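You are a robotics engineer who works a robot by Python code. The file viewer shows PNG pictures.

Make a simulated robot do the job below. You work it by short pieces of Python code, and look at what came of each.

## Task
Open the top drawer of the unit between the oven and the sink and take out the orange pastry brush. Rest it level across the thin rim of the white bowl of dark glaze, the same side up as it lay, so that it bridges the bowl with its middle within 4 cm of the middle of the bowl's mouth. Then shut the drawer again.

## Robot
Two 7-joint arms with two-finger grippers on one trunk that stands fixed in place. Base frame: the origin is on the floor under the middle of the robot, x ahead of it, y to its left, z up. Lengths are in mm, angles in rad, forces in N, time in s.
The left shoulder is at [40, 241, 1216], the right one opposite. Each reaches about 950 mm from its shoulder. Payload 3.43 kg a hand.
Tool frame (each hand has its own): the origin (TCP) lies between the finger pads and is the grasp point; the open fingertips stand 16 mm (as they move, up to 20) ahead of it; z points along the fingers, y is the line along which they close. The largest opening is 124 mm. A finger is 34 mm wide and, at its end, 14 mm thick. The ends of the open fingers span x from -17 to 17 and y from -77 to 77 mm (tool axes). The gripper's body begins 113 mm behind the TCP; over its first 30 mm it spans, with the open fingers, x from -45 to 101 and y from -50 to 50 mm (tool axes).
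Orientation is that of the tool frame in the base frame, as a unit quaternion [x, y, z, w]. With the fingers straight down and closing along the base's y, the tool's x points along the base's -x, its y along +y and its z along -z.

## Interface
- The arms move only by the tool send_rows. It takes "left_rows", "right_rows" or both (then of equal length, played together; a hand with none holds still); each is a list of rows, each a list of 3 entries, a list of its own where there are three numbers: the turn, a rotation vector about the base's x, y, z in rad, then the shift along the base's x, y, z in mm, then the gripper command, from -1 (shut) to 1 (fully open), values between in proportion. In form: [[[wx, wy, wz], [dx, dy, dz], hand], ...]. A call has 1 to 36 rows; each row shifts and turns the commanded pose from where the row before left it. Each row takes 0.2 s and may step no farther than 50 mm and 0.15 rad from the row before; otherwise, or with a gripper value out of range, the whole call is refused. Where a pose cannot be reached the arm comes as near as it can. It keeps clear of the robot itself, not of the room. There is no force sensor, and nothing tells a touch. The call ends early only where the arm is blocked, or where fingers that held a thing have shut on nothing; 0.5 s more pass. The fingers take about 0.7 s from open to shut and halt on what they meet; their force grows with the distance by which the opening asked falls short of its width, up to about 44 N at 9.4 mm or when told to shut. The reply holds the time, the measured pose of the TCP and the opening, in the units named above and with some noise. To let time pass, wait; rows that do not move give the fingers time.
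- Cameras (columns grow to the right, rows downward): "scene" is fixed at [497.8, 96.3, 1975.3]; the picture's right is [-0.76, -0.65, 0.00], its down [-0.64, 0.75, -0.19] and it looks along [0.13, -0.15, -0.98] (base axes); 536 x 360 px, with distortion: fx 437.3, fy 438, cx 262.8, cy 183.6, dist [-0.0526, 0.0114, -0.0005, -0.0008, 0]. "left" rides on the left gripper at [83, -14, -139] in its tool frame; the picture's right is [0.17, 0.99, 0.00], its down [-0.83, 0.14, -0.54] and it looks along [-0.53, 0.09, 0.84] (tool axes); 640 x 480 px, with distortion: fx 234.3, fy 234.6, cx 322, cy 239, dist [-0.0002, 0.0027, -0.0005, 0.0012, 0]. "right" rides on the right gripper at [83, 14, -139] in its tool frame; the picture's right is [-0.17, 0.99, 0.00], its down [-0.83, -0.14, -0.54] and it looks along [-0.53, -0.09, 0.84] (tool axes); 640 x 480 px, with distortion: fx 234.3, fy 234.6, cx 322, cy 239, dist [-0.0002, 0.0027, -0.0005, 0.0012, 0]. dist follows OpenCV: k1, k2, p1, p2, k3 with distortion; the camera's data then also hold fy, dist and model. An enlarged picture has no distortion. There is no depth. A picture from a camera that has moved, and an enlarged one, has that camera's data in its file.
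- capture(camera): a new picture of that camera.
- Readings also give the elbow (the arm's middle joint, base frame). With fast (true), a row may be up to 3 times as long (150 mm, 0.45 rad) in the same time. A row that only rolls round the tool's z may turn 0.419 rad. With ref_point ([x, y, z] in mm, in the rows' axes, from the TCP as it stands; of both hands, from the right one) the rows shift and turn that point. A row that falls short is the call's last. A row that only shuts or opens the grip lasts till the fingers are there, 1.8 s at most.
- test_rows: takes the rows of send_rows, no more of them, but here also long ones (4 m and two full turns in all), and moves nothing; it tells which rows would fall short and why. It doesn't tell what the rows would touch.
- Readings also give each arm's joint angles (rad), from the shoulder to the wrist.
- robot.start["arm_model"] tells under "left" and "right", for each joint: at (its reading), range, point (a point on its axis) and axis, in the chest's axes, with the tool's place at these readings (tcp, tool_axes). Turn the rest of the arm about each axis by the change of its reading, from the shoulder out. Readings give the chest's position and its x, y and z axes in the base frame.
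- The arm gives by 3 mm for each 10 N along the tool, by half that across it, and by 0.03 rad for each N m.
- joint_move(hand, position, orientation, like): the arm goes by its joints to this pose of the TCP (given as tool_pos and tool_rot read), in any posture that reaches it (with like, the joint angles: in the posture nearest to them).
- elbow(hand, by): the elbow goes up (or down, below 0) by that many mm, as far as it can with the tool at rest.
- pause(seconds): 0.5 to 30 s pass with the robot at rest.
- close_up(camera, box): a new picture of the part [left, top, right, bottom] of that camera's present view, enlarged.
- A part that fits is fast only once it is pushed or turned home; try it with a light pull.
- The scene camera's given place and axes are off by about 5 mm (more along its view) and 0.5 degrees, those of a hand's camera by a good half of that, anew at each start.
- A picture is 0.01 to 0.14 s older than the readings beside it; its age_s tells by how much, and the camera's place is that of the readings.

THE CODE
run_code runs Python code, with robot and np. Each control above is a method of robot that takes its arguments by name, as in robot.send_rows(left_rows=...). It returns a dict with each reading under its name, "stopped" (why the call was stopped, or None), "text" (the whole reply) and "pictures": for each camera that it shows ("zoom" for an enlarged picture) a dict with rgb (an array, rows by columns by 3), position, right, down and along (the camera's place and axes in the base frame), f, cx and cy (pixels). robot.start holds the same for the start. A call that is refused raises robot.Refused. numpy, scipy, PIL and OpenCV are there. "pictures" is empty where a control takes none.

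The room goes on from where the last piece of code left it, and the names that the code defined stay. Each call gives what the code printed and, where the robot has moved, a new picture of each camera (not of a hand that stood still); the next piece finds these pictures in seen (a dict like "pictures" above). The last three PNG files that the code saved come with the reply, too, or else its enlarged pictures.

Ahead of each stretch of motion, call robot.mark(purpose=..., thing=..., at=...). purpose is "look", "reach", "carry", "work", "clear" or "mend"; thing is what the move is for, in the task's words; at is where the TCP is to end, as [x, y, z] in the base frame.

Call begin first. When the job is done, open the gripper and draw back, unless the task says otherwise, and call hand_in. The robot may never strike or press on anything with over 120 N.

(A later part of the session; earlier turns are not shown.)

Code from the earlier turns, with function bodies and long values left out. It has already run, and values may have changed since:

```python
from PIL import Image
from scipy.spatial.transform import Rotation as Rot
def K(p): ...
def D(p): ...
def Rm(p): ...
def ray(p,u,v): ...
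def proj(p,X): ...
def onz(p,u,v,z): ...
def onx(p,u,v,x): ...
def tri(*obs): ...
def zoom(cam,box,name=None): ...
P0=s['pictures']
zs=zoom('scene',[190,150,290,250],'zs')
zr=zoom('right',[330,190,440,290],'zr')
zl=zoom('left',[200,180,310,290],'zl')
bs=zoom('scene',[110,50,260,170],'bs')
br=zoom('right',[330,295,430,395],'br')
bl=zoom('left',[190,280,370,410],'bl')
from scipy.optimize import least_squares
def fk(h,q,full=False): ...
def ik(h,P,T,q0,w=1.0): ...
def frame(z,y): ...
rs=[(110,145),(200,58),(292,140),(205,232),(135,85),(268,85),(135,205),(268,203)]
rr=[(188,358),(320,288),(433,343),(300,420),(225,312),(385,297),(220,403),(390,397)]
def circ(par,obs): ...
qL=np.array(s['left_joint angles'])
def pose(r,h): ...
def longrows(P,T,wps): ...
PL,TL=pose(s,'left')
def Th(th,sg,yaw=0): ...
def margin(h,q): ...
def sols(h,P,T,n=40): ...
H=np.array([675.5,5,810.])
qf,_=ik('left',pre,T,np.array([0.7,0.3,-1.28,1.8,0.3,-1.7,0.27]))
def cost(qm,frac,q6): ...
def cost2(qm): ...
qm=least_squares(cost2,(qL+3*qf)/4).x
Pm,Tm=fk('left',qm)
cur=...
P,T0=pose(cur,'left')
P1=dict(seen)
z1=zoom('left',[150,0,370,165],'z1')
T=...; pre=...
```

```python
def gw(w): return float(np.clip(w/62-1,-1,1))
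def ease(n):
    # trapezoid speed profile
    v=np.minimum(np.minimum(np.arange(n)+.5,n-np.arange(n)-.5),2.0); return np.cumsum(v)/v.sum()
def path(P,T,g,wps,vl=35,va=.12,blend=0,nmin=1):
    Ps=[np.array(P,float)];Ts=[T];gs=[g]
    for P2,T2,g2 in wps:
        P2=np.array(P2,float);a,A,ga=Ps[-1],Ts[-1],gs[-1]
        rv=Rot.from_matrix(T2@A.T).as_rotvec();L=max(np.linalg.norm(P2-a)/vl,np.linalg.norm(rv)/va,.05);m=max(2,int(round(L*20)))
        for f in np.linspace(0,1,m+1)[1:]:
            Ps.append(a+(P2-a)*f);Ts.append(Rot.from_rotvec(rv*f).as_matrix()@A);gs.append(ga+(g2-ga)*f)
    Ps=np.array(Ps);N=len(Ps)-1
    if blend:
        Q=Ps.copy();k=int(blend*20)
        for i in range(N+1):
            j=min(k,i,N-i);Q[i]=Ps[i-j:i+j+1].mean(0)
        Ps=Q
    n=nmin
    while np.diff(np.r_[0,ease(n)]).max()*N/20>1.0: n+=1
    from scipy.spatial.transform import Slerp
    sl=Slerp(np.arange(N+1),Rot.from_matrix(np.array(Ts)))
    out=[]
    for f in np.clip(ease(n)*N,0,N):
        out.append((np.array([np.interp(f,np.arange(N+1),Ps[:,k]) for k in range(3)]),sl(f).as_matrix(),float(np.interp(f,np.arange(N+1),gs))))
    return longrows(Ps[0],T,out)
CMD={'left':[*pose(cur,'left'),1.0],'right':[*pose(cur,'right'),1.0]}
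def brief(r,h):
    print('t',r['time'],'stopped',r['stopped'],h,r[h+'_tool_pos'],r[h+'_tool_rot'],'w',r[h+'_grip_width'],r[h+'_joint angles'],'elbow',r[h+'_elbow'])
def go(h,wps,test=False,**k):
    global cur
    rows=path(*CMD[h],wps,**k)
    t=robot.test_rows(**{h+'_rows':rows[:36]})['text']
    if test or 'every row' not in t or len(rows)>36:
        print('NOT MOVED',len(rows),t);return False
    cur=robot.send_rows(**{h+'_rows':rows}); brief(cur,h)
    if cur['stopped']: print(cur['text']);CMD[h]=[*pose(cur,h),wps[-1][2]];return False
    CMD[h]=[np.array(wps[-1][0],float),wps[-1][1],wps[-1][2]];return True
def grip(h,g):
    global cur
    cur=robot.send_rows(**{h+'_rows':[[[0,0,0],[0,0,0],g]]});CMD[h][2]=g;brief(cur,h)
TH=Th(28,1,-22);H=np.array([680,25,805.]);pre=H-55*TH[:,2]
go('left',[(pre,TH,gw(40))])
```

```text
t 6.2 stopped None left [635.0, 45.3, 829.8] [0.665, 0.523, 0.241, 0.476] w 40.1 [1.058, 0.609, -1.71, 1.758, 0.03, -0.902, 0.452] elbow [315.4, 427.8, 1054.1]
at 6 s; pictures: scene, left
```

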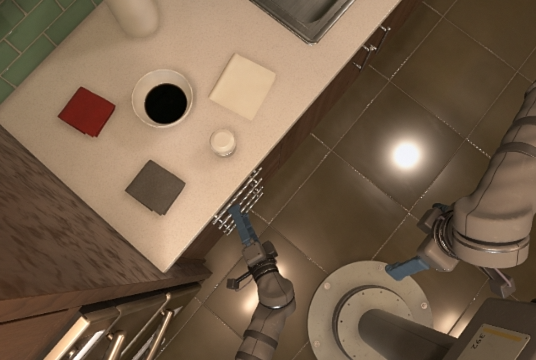

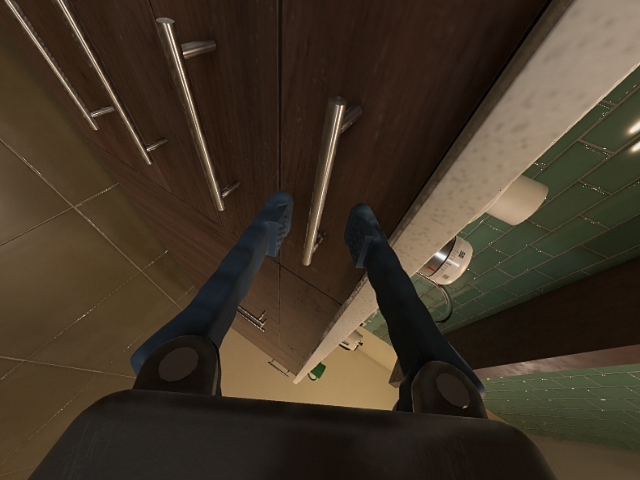

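```python
P2=dict(seen)
print('L end',tri((P2['left'],337.5,101),(zl,452,354)),tri((P2['left'],337.5,101),(zr,464,308)))
print('R end',tri((P2['left'],306,263),(zr,127,352)),tri((P2['left'],306,263),(z1,209,364)),tri((P2['left'],306,263),(z1,209,364),(zr,127,352)))
print('post base',tri((P2['left'],356,111),(zl,414,399)),tri((z1,203,260),(zr,165,390)))
print('2L',tri((P2['left'],164,20),(zl,482,222)))
rr_=robot.capture(camera='right')['pictures']['right']
z2=zoom('right',[330,200,440,290],'z2')
z3=zoom('scene',[205,170,275,240],'z3')
Pc,Tc=pose(cur,'left')
for z in (z2,z3):print(proj(z,[Pc+Tc@[0,27,20],Pc+Tc@[0,-27,20]]))
print(proj(P2['left'],[Pc+Tc@[0,20,20],Pc+Tc@[0,-20,20],Pc]))
```

```text
L end (array([683.6, 105.2, 800.3]), [1.6, 1.6]) (array([680.9, 109.1, 803.5]), [1.1, 1.1])
R end (array([681.3, -95.3, 803.4]), [0.1, 0.1]) (array([680.1, -90.8, 804.7]), [1.1, 1.1]) (array([682.2, -95. , 803.2]), [1.0, 1.4, 0.5])
post base (array([721. ,  85.8, 800.8]), [1.8, 1.8]) (array([719.8, -74.5, 800.8]), [1.2, 1.2])
2L (array([687.1, 105.1, 645. ]), [1.4, 1.4])
[[365.399 327.66 ]
 [342.112 235.908]]
[[211.22  203.994]
 [253.795 246.737]]
[[346.369 223.276]
 [294.761 215.672]
 [320.75  233.074]]
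at 6 s; pictures: z2.png, z3.png
```

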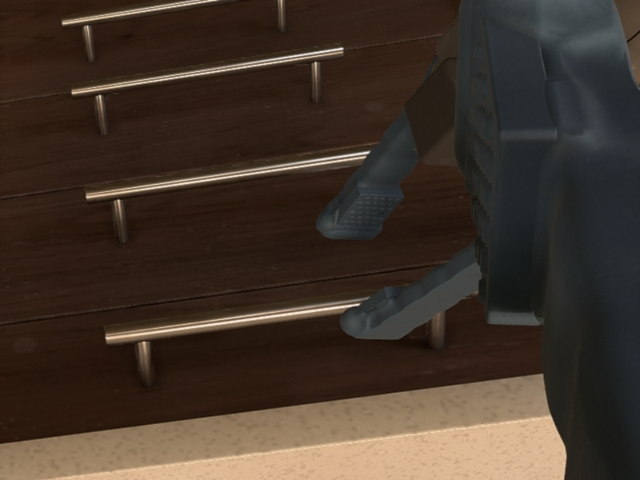

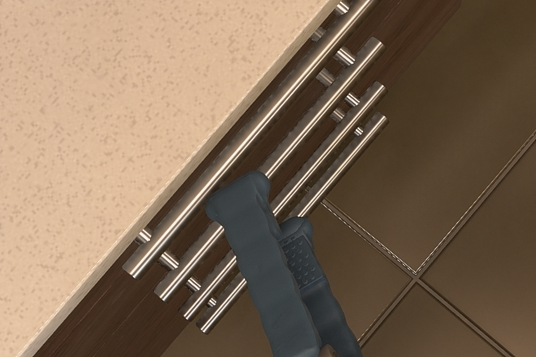

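```python
H=np.array([682,25,803.])
if go('left',[(H,TH,gw(32))],vl=25):
    grip('left',-1)
```

```text
t 7.4 stopped None left [682.2, 25.2, 803.9] [0.665, 0.522, 0.242, 0.476] w 32.5 [1.063, 0.483, -1.719, 1.515, -0.023, -0.768, 0.463] elbow [333.7, 383.8, 1045.6]
t 8.4 stopped None left [683.4, 24.7, 803.5] [0.665, 0.522, 0.242, 0.476] w 5.6 [1.063, 0.482, -1.719, 1.511, -0.024, -0.766, 0.463] elbow [333.7, 383.8, 1045.6]
at 8 s; pictures: scene, left
```

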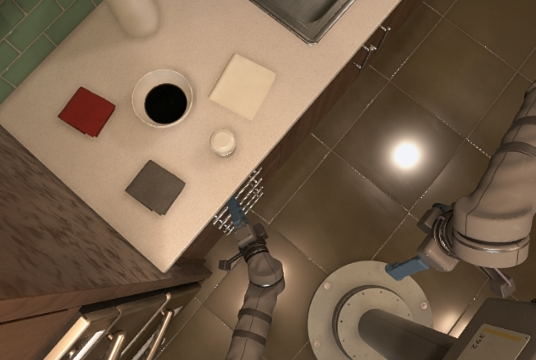

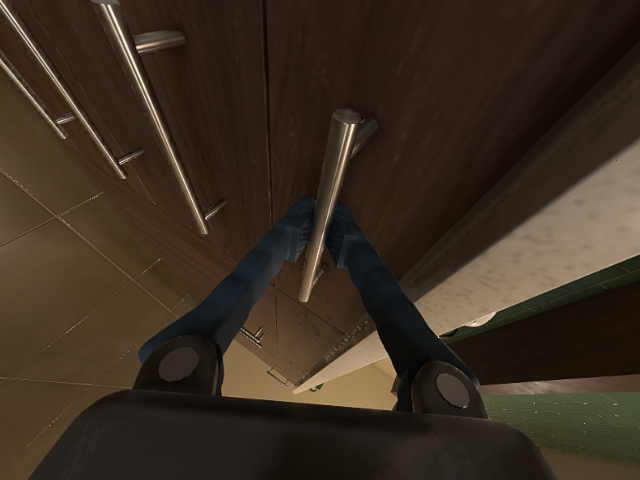

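```python
HO=H+[-300,0,0]
robot.mark(purpose='work',thing='top drawer',at=HO.tolist())
go('left',[(HO,TH,-1)],vl=22)
```

```text
t 12.1 stopped None left [384.1, 25.6, 802.4] [0.664, 0.523, 0.244, 0.475] w 5.3 [0.621, 0.67, -1.778, 2.244, -0.204, -1.517, 0.585] elbow [212.8, 442.5, 965.6]
at 12 s; pictures: scene, left
```

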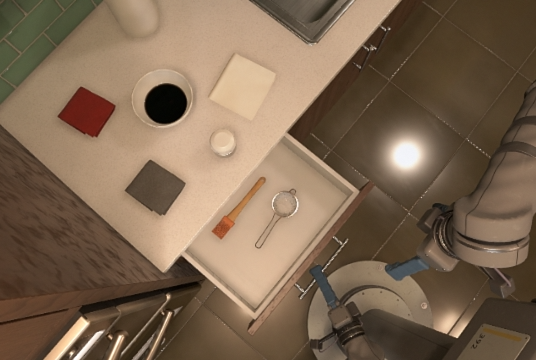

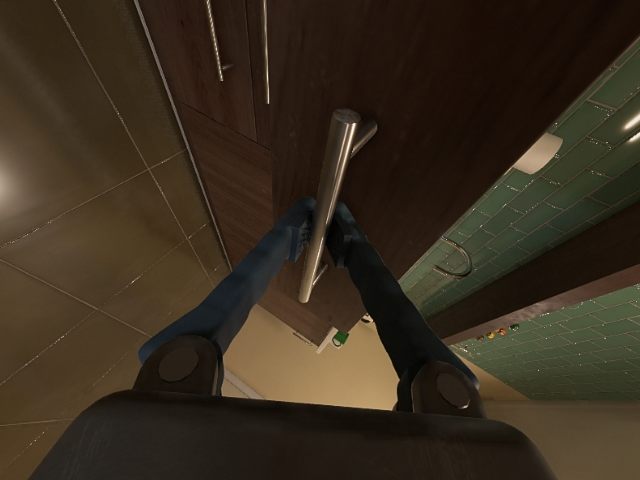

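```python
P3=dict(seen)
P3['right']=robot.capture(camera='right')['pictures']['right']
Image.fromarray(P3['right']['rgb']).resize((1280,960),Image.LANCZOS).save('r3.png')
ds=zoom('scene',[195,168,315,256]);Image.fromarray(ds['rgb']).resize((ds['rgb'].shape[1]*2,ds['rgb'].shape[0]*2),Image.LANCZOS).save('ds.png')
dr=zoom('right',[330,200,440,285]);Image.fromarray(dr['rgb']).resize((1280,960),Image.LANCZOS).save('dr.png')
```

```text
at 12 s; pictures: r3.png, ds.png, dr.png
```

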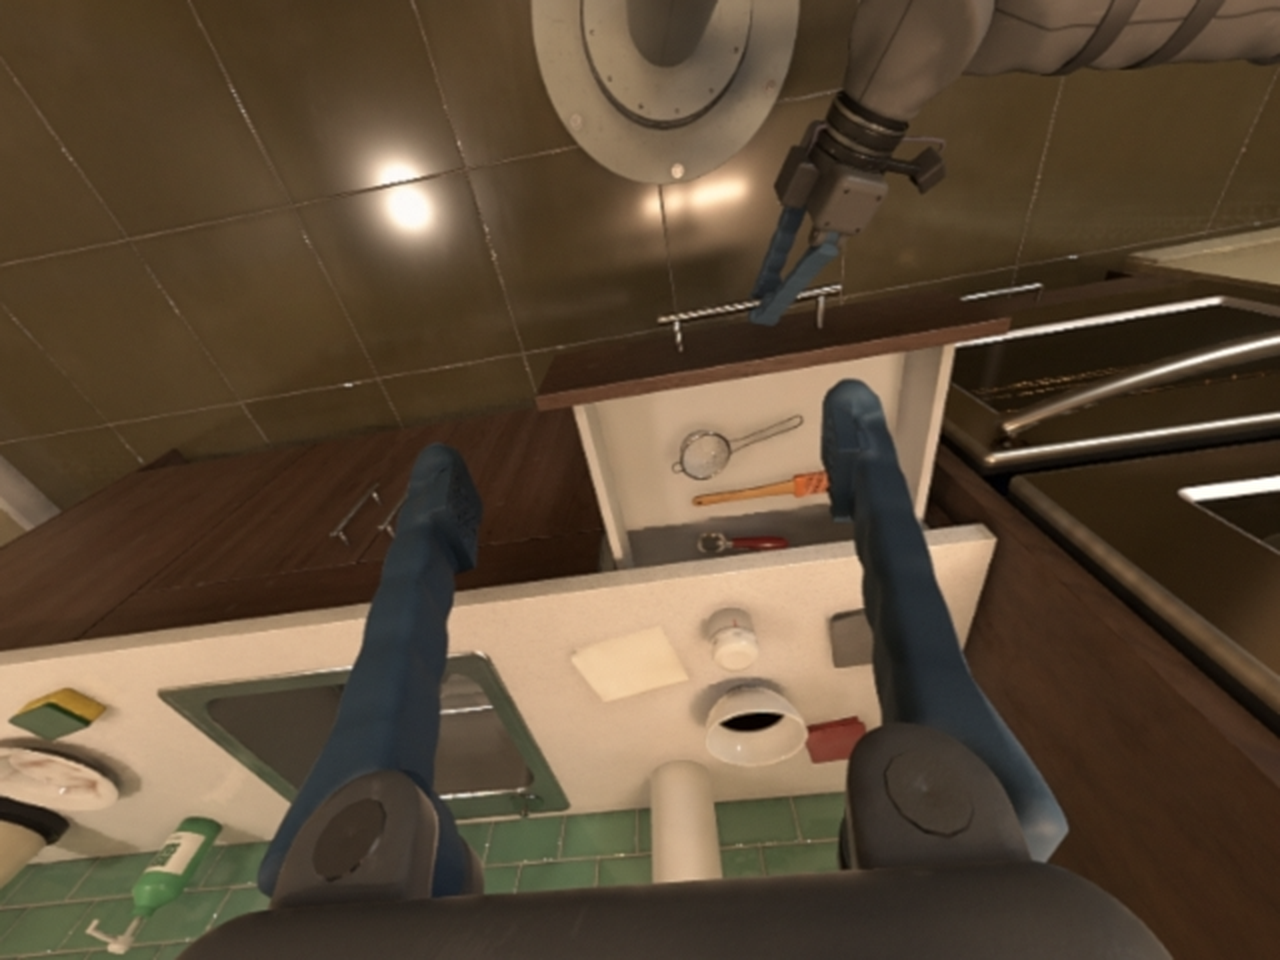

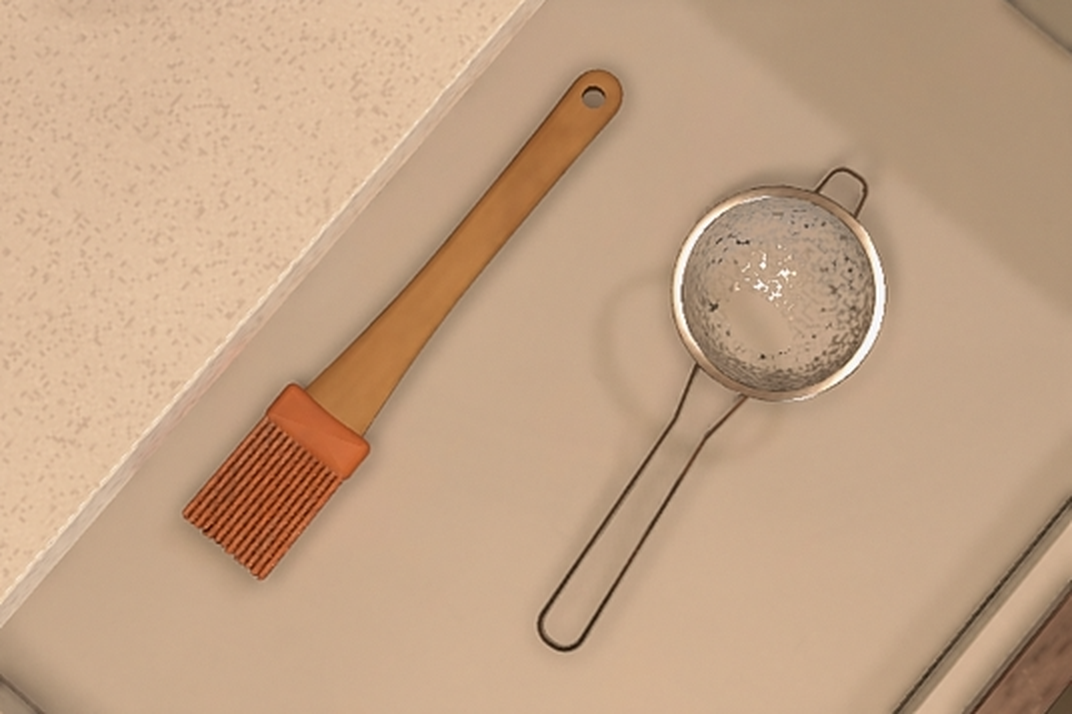

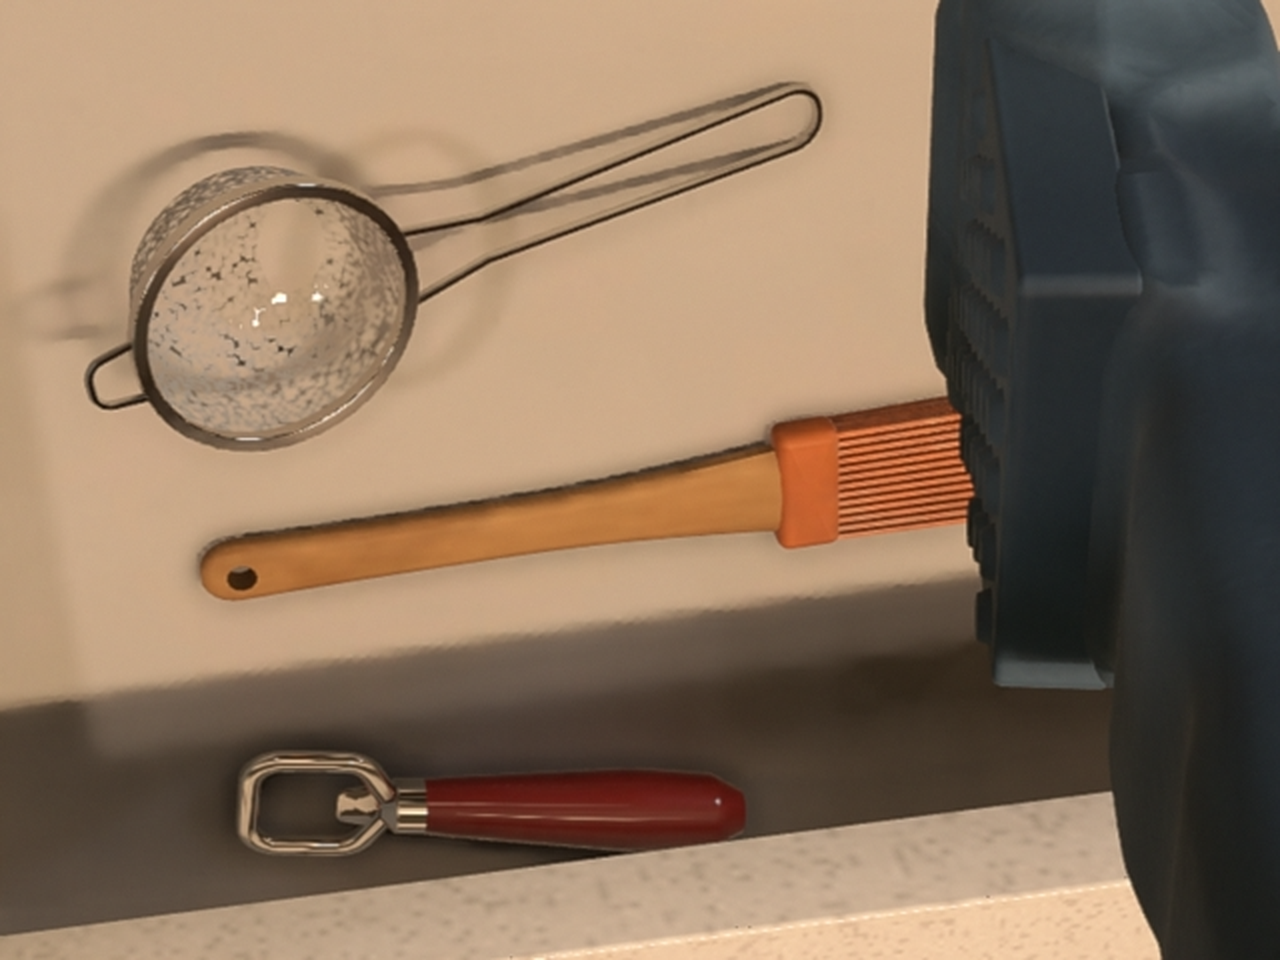

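```python
def zoom2(cam,box,name):
    p=zoom(cam,box);h,w=p['rgb'].shape[:2]
    q=dict(p);q['rgb']=np.array(Image.fromarray(p['rgb']).resize((2*w,2*h),Image.LANCZOS));q['f']=2*p['f'];q['cx']=2*p['cx']+.5;q['cy']=2*p['cy']+.5;q['cam']=cam
    Image.fromarray(q['rgb']).save(name+'.png');return q
def up2(p,cam):
    h,w=p['rgb'].shape[:2]
    q=dict(p);q['rgb']=np.array(Image.fromarray(p['rgb']).resize((2*w,2*h),Image.LANCZOS));q['f']=2*p['f'];q['cx']=2*p['cx']+.5;q['cy']=2*p['cy']+.5;q['cam']=cam
    if 'fy' in p:q['fy']=2*p['fy']
    return q
ds2=up2(ds,'scene');dr2=up2(dr,'right')
es=zoom2('scene',[215,165,455,345],'es')
er=zoom2('right',[255,70,445,212],'er')
er2=zoom2('right',[400,135,590,285],'er2')
```

```text
at 12 s; pictures: es.png, er.png, er2.png
```

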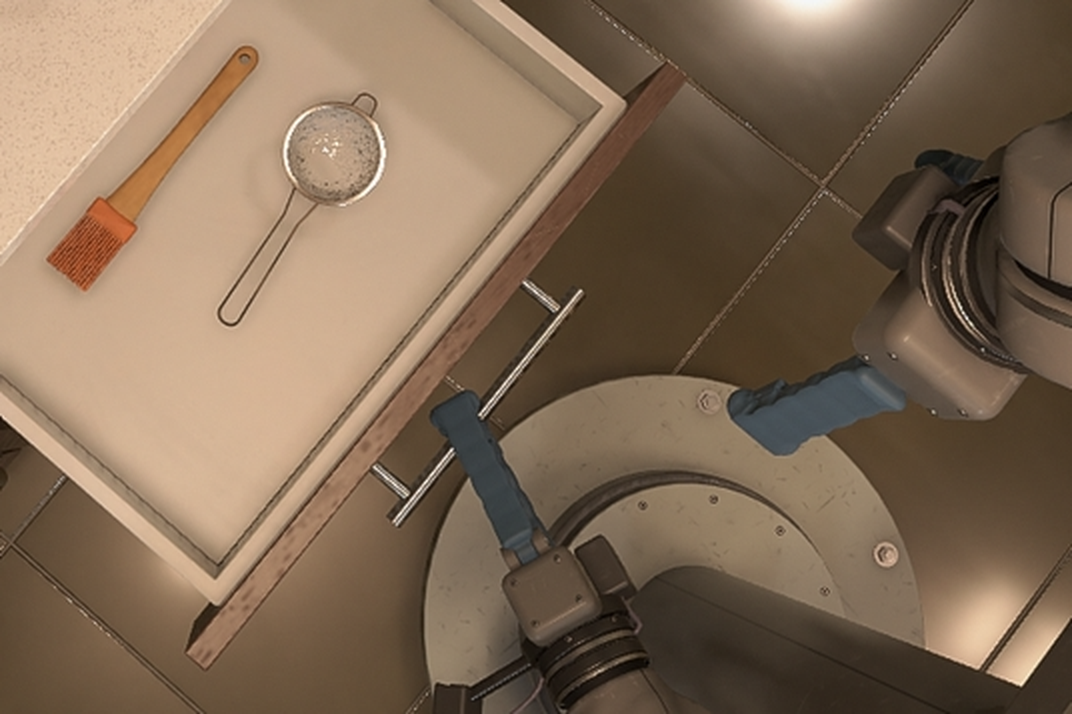

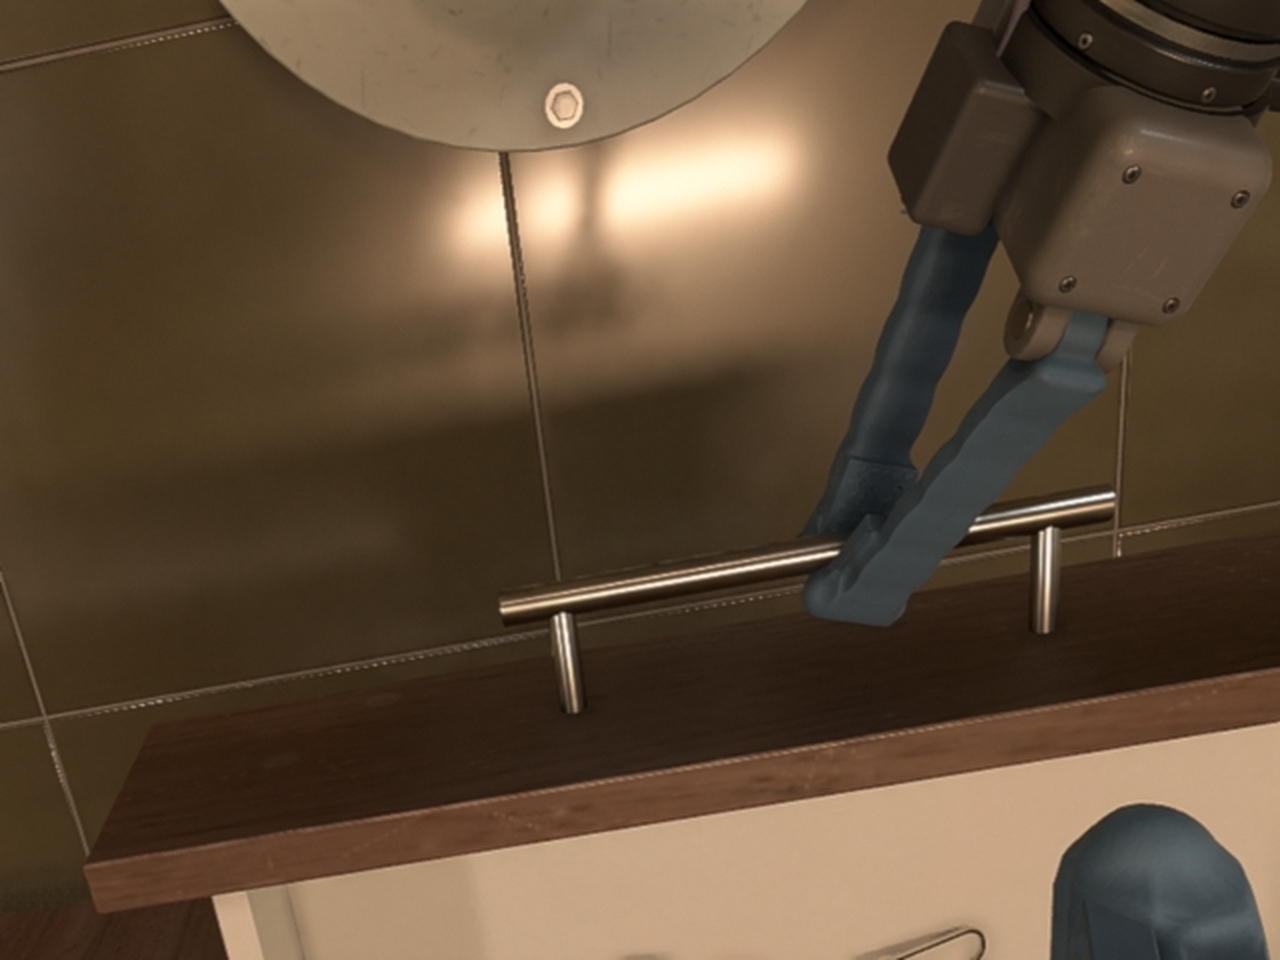

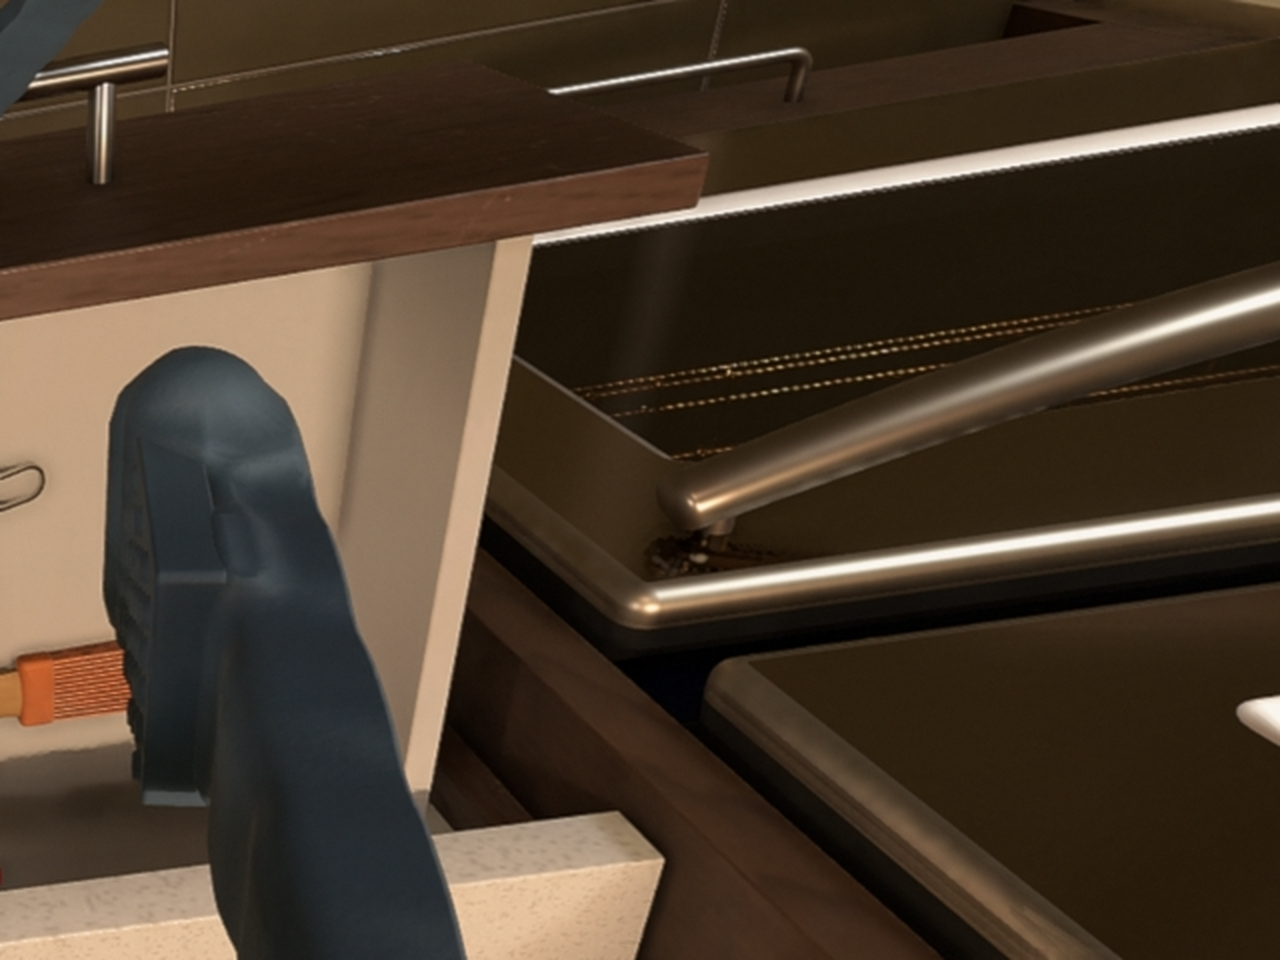

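```python
for p,c in ((zs,'scene'),(bs,'scene'),(z3,'scene'),(zr,'right'),(br,'right'),(z2,'right'),(zl,'left'),(bl,'left'),(z1,'left')):p['cam']=c
for PP in (P0,P1,P2,P3):
    for c in ('scene','left','right'):
        if c in PP:PP[c]['cam']=c
S0,R0,L0=up2(P0['scene'],'scene'),up2(P0['right'],'right'),up2(P0['left'],'left')
OBS={
'1R':[(zs,342,64),(zr,127,352),(z1,209,364),(P2['left'],306,263)],
'1L':[(zs,172,262),(zl,452,354),(P2['left'],337.5,101)],
'2L':[(zs,195,279),(zl,482,222),(zr,392,184),(P2['left'],164,20)],
'2R':[(zs,345,103),(zr,109,224),(P2['left'],221,209),(P1['left'],111,110)],
'3L':[(zs,212,293),(zl,503,130),(zr,341,94)],
'3R':[(zs,348,132),(zl,250,92),(zr,96,131),(P2['left'],150,163)],
'4L':[(zs,223,302),(zl,516,71),(zr,307,34)],
'4R':[(zs,350,154),(zl,292,37),(zr,87,69),(P2['left'],96,129)],
'oR':[(es,579,291),(er,501,610),(P3['left'],303,301)],
'oL':[(es,394,523),(er,1114,502),(P3['left'],346,117)],
'corner':[(S0,330,544),(bl,585,82),(er2,664,860)],
'fR':[(es,687,77),(er,86,865)],'fR2':[(es,668,62),(er,99,913)],
'fL':[(es,205,669),(er2,709,153)],'fL2':[(es,186,653),(er2,697,207)],
's1':[(es,533,559),(er,1067,284)],'s2':[(es,514,573),(er,1171,305)][:1]+[(er,1171,305)],
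'hole':[(ds2,593.5,97),(dr2,242,578)],
'loop':[(ds2,551,647),(dr2,820,110)],
'hook':[(ds2,856,173),(dr2,89,385)],
'cloth':[(bs,336,143),(br,149,217)],'cloth2':[(bs,467,210),(br,79,87)],
'grey':[(bl,264,260),(br,497,185),(S0,301,320)],
'bolt':[(S0,654,571),(er,564,104),(L0,586,128)],
'bolt2':[(es,708,402),(R0,576,121)],
'bolt3':[(R0,769,85),(L0,699,76)],
't1':[(zs,371,263),(R0,677,325),(L0,556,300)],
't2':[(S0,663,302),(er,46,718),(L0,375,266)],
't3':[(es,823,186),(R0,467,168),(L0,345,22)],
't4':[(es,8,541),(R0,842,297),(L0,728,329)],
}
del OBS['s1'],OBS['s2']
CAMS=['scene','left','right'];CAL={c:np.zeros(6) for c in CAMS}
def cal(p,C=None):
    c=(C or CAL)[p['cam']];q=dict(p);R=Rm(p);q['position']=np.array(p['position'])+R.T@c[3:];R2=Rot.from_rotvec(c[:3]).as_matrix()@R
    q['right'],q['down'],q['along']=R2;return q
def BA(extra=None):
    global CAL,PT
    names=list(OBS);X0=np.array([tri(*OBS[n])[0] for n in names])
    pre_=[[ (p,Rm(p),Rm(p)@ray(p,u,v)[1]) for p,u,v in OBS[n]] for n in names]
    def f(x):
        C={c:x[6*i:6*i+6] for i,c in enumerate(CAMS)};X=x[18:].reshape(-1,3);out=[]
        RC={c:Rot.from_rotvec(C[c][:3]).as_matrix() for c in CAMS}
        for Xi,ob in zip(X,pre_):
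            for p,R,d in ob:
                c=RC[p['cam']]@(R@(Xi-p['position'])-C[p['cam']][3:]);L=np.linalg.norm(c)
                sg=np.hypot(.0012 if p['f']>800 else .0025,.5/L)
                out+=list((c/L-d)/sg)
        for c in CAMS:
            k=1 if c=='scene' else .55
            out+=list(C[c][:3]/(.008*k))+list(C[c][3:]/(np.array([5,5,9])*k))
        D_=dict(zip(names,X))
        for n in names:
            if n[0]=='t' and n[1].isdigit():out.append(D_[n][2]/3)
        out+=list((D_['oR']-D_['1R']-[-299.5,0,0])/1.)+list((D_['oL']-D_['1L']-[-299.5,0,0])/1.)+[(D_['1L'][2]-D_['1R'][2])/.5]
        for k in '234':
            for sd in 'LR':out+=list((D_[k+sd]-D_['1'+sd])[:2]/.7)
        if extra: out+=list(extra(D_))
        return np.array(out)
    r=least_squares(f,np.r_[np.concatenate([CAL[c] for c in CAMS]),X0.ravel()],loss='soft_l1',x_scale='jac')
    CAL={c:r.x[6*i:6*i+6] for i,c in enumerate(CAMS)};PT=dict(zip(names,r.x[18:].reshape(-1,3)))
    for c in CAMS:print(c,np.degrees(CAL[c][:3]),CAL[c][3:])
    for n in names:print(n,PT[n].round(1),tri(*[(cal(p),u,v) for p,u,v in OBS[n]])[1])
BA()
r=least_squares(circ,[935,-50,1000,72],args=([(cal(bs),rs),(cal(br),rr)],)); print(r.x,r.fun)
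zb=PT['hole'][2]
for n,(u,v) in dict(end=(612,73),tipA=(182,514),tipB=(262,580),fA=(293,382),fB=(372,446),fA2=(266,414),fB2=(345,479),nA=(424,266),nB=(457,300),hA=(571,84),hB=(613,115)).items():print(n,onz(cal(ds2),u,v,zb))
```

```text
scene [ 0.436  0.457 -0.262] [-1.65   1.358 -4.966]
left [0.09  0.266 0.339] [3.544 1.585 3.008]
right [ 0.32  -0.177 -0.052] [-0.333 -2.271  5.529]
1R [679.8 -94.2 806.7] [1.4, 0.3, 1.2, 0.3]
1L [679.1 106.4 806.6] [0.2, 0.4, 0.2]
2L [679.1 106.5 662.5] [1.3, 0.5, 0.4, 0.8]
2R [679.6 -94.1 661.9] [1.4, 1.1, 0.6, 0.6]
3L [679.  106.4 516.7] [0.8, 0.9, 0.3]
3R [679.8 -94.2 517.6] [0.8, 0.3, 0.9, 1.2]
4L [679.1 106.3 392.8] [0.7, 0.6, 0.1]
4R [679.7 -94.3 394.4] [1.4, 1.1, 1.0, 0.8]
oR [378.9 -94.7 806.8] [0.7, 0.6, 0.9]
oL [378.6 106.2 806.2] [0.6, 0.5, 0.3]
corner [675.2 269.7 913. ] [1.2, 0.9, 0.3]
fR [ 418.2 -237.4  875.2] [0.4, 0.4]
fR2 [ 434.  -237.1  877.8] [0.0, 0.0]
fL [417.6 248.9 873.6] [0.3, 0.3]
fL2 [433.6 248.5 875.2] [0.4, 0.4]
hole [661.  -74.2 776.5] [0.1, 0.1]
loop [550.8  77.8 770.1] [0.7, 0.7]
hook [ 572.3 -105.5  812.1] [0.2, 0.2]
cloth [ 890.2 -129.   914.6] [0.2, 0.2]
cloth2 [ 763.1 -155.5  912.3] [0.7, 0.7]
grey [889.1  86.4 918.3] [1.2, 0.4, 1.3]
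bolt [245.   -6.4  40.8] [0.5, 0.8, 0.4]
bolt2 [ 114.4 -218.4   29.9] [0.7, 0.7]
bolt3 [124.6 207.6  36.3] [0.5, 0.5]
t1 [610.9 -51.8  -0.5] [0.5, 2.7, 2.2]
t2 [ 609.9 -502.     0.5] [1.5, 1.4, 2.3]
t3 [ 156.6 -502.8   -0.3] [1.9, 1.6, 1.1]
t4 [610.1 405.3  -0.7] [1.5, 1.0, 1.1]
[951.093 -43.045 979.218  74.813] [ 0.108  0.512  0.068  1.393  2.024 -0.917 -0.981  1.887 -0.457 -0.604
 -0.659  0.593  0.378 -1.133 -1.494 -0.716]
end [661.524 -84.679 776.458]
tipA [674.259 125.591 776.458]
tipB [638.907 124.751 776.458]
fA [675.117  67.531 776.458]
fB [640.233  66.603 776.458]
fA2 [674.932  81.697 776.458]
fB2 [639.881  80.976 776.458]
nA [667.118   8.455 776.458]
nB [650.807  10.053 776.458]
hA [669.852 -72.557 776.458]
hB [651.691 -73.602 776.458]
at 12 s; pictures: none, as the robot has not moved
```

```python
def xline(*obs):
    A=[];b=[]
    for p,u,v in obs:
        o,d=ray(cal(p),u,v);n=np.array([d[2],-d[1]]);n/=np.linalg.norm(n);A.append(n);b.append(n@o[1:])
    return np.linalg.lstsq(np.array(A),np.array(b),rcond=None)[0]
print('R inner top',xline((es,604,106),(er,255,926)),'R outer',xline((es,626,104),(er,220,928)),'R floor',xline((es,580,125),(er,296,925)))
print('L inner top',xline((es,215,578),(er2,470,400)),'L outer',xline((es,214,604),(er2,504,400)),'L floor',xline((es,220,563),(er2,356,400)))
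for z in (840,850,860):print(z,onz(cal(es),604,106,z),onz(cal(es),215,578,z),onz(cal(er),255,926,z),onz(cal(er2),470,400,z))
f1=zoom2('right',[365,60,485,170],'f1')
f2=zoom2('scene',[300,255,390,345],'f2')
f3=zoom2('right',[385,180,480,270],'f3')
```

```text
R inner top [-193.73   852.208] R outer [-214.886  812.726] R floor [-198.301  748.766]
L inner top [206.047 845.667] L outer [218.722 844.672] L floor [203.289 771.924]
840 [ 446.245 -196.9    840.   ] [446.957 206.582 840.   ] [ 463.664 -196.259  840.   ] [507.791 209.397 840.   ]
850 [ 446.695 -194.304  850.   ] [447.401 205.639 850.   ] [ 459.258 -194.188  850.   ] [502.516 203.486 850.   ]
860 [ 447.145 -191.707  860.   ] [447.845 204.696 860.   ] [ 454.852 -192.116  860.   ] [497.242 197.574 860.   ]
at 12 s; pictures: f1.png, f2.png, f3.png
```

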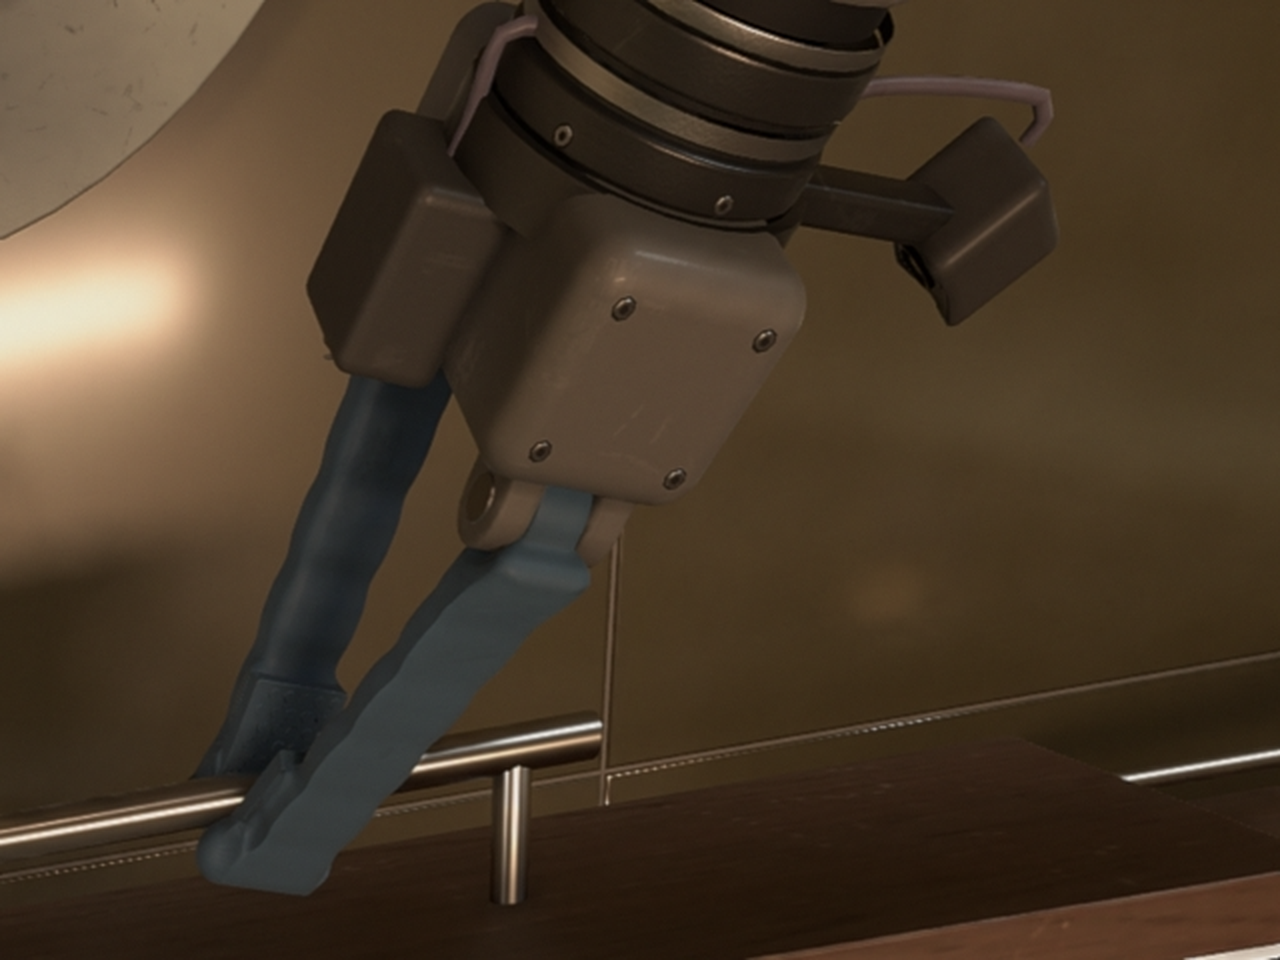

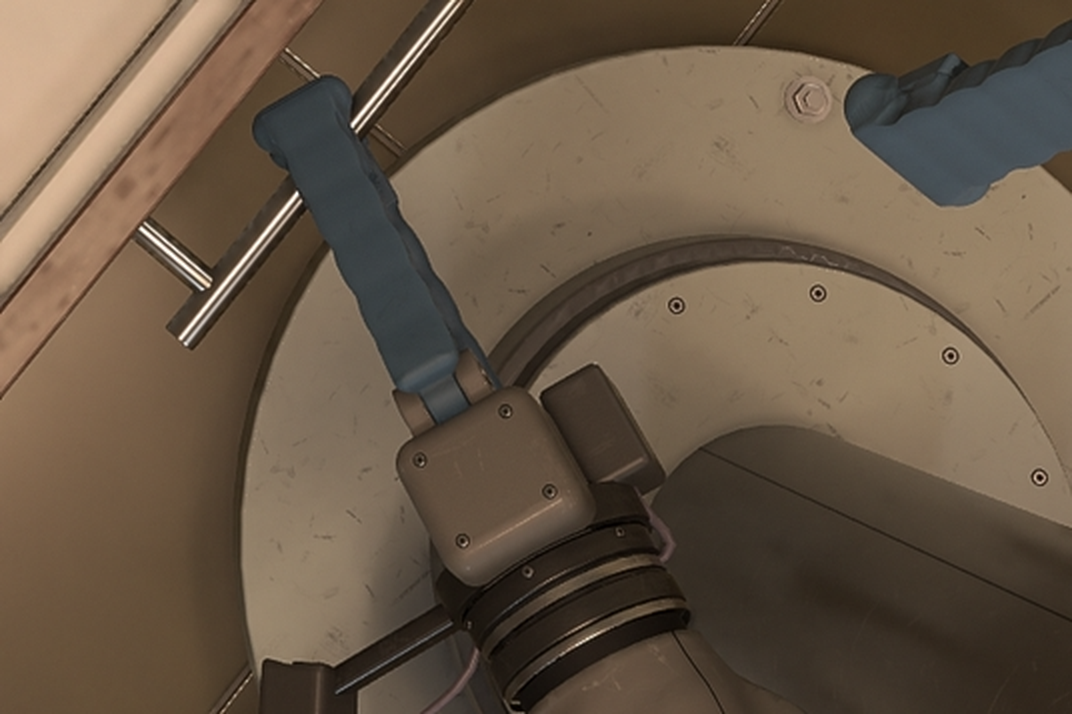

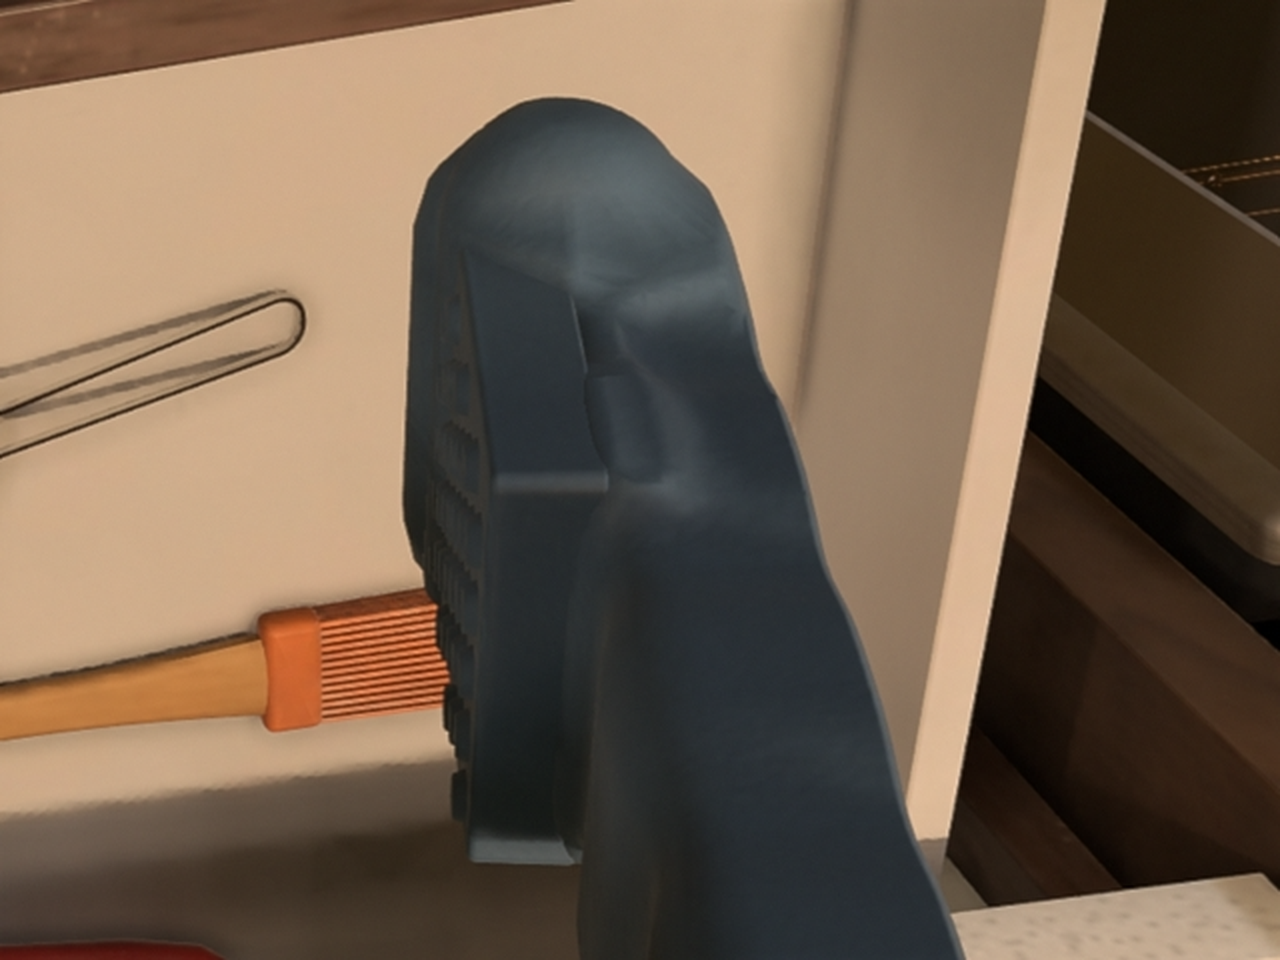

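```python
Pc,Tc=pose(cur,'left')
def tool(X):return (Tc.T@(np.array(X)-Pc)).round(1)
def onplane(p,u,v,P,n):
    o,d=ray(cal(p),u,v);return o+d*((P-o)@n)/(d@n)
for a,b in (((506,411),(540,451)),((420,460),(675,479)),((550,491),(624,308)),((463,541),(765,340)),((620,532),(562,134)),((645,456),(428,190))):
    X,e=tri((cal(f2),*a),(cal(f1),*b));print(tool(X),e)
for uv in ((598,364),(665,480),(688,610),(520,712),(740,690)):
    print(uv,[tool(onplane(f2,*uv,Pc+Tc[:,1]*y,Tc[:,1])) for y in (-22,0)])
print('tip')
for uv in ((252,130),(256,116),(275,102),(320,78),(338,77),(350,90),(352,110),(262,150)):
    print(uv,tool(onplane(f2,*uv,Pc+Tc[:,1]*9,Tc[:,1])))
g1=zoom2('right',[343,233,383,263],'g1')
g2=zoom2('right',[378,226,420,258],'g2')
g3=zoom2('scene',[203,200,263,242],'g3')
print(g1['f'],g3['f'])
```

```text
[ -16.6   49.7 -124.9] [0.5, 0.5]
[  13.8   49.5 -124.8] [0.6, 0.6]
[ -16.6   49.7 -152.1] [0.5, 0.5]
[  13.7   49.3 -152.1] [0.6, 0.6]
[ -27.    17.8 -164. ] [0.7, 0.7]
[ -44.7   13.8 -147.8] [0.2, 0.2]
(598, 364) [array([ -44.5,  -22. , -105.3]), array([ -45.5,   -0. , -111.9])]
(665, 480) [array([ -44.8,  -22. , -147.4]), array([ -45.8,    0. , -153.1])]
(688, 610) [array([ -31. ,  -22. , -184.9]), array([ -32.3,    0. , -189.9])]
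(520, 712) [array([  30.5,  -22. , -187.1]), array([  28.,    0., -192.])]
(740, 690) [array([ -32.9,  -22. , -212.6]), array([ -34.2,    0. , -217.1])]
tip
(252, 130) [16.7  9.  10.6]
(256, 116) [13.3  9.  14.3]
(275, 102) [ 5.4  9.  15.2]
(320, 78) [-12.    9.   14.6]
(338, 77) [-17.5   9.   11.6]
(350, 90) [-18.9   9.    5.5]
(352, 110) [-16.3   9.   -1. ]
(262, 150) [16.9  9.   2.7]
7410.6 7431.2
at 12 s; pictures: g1.png, g2.png, g3.png
```

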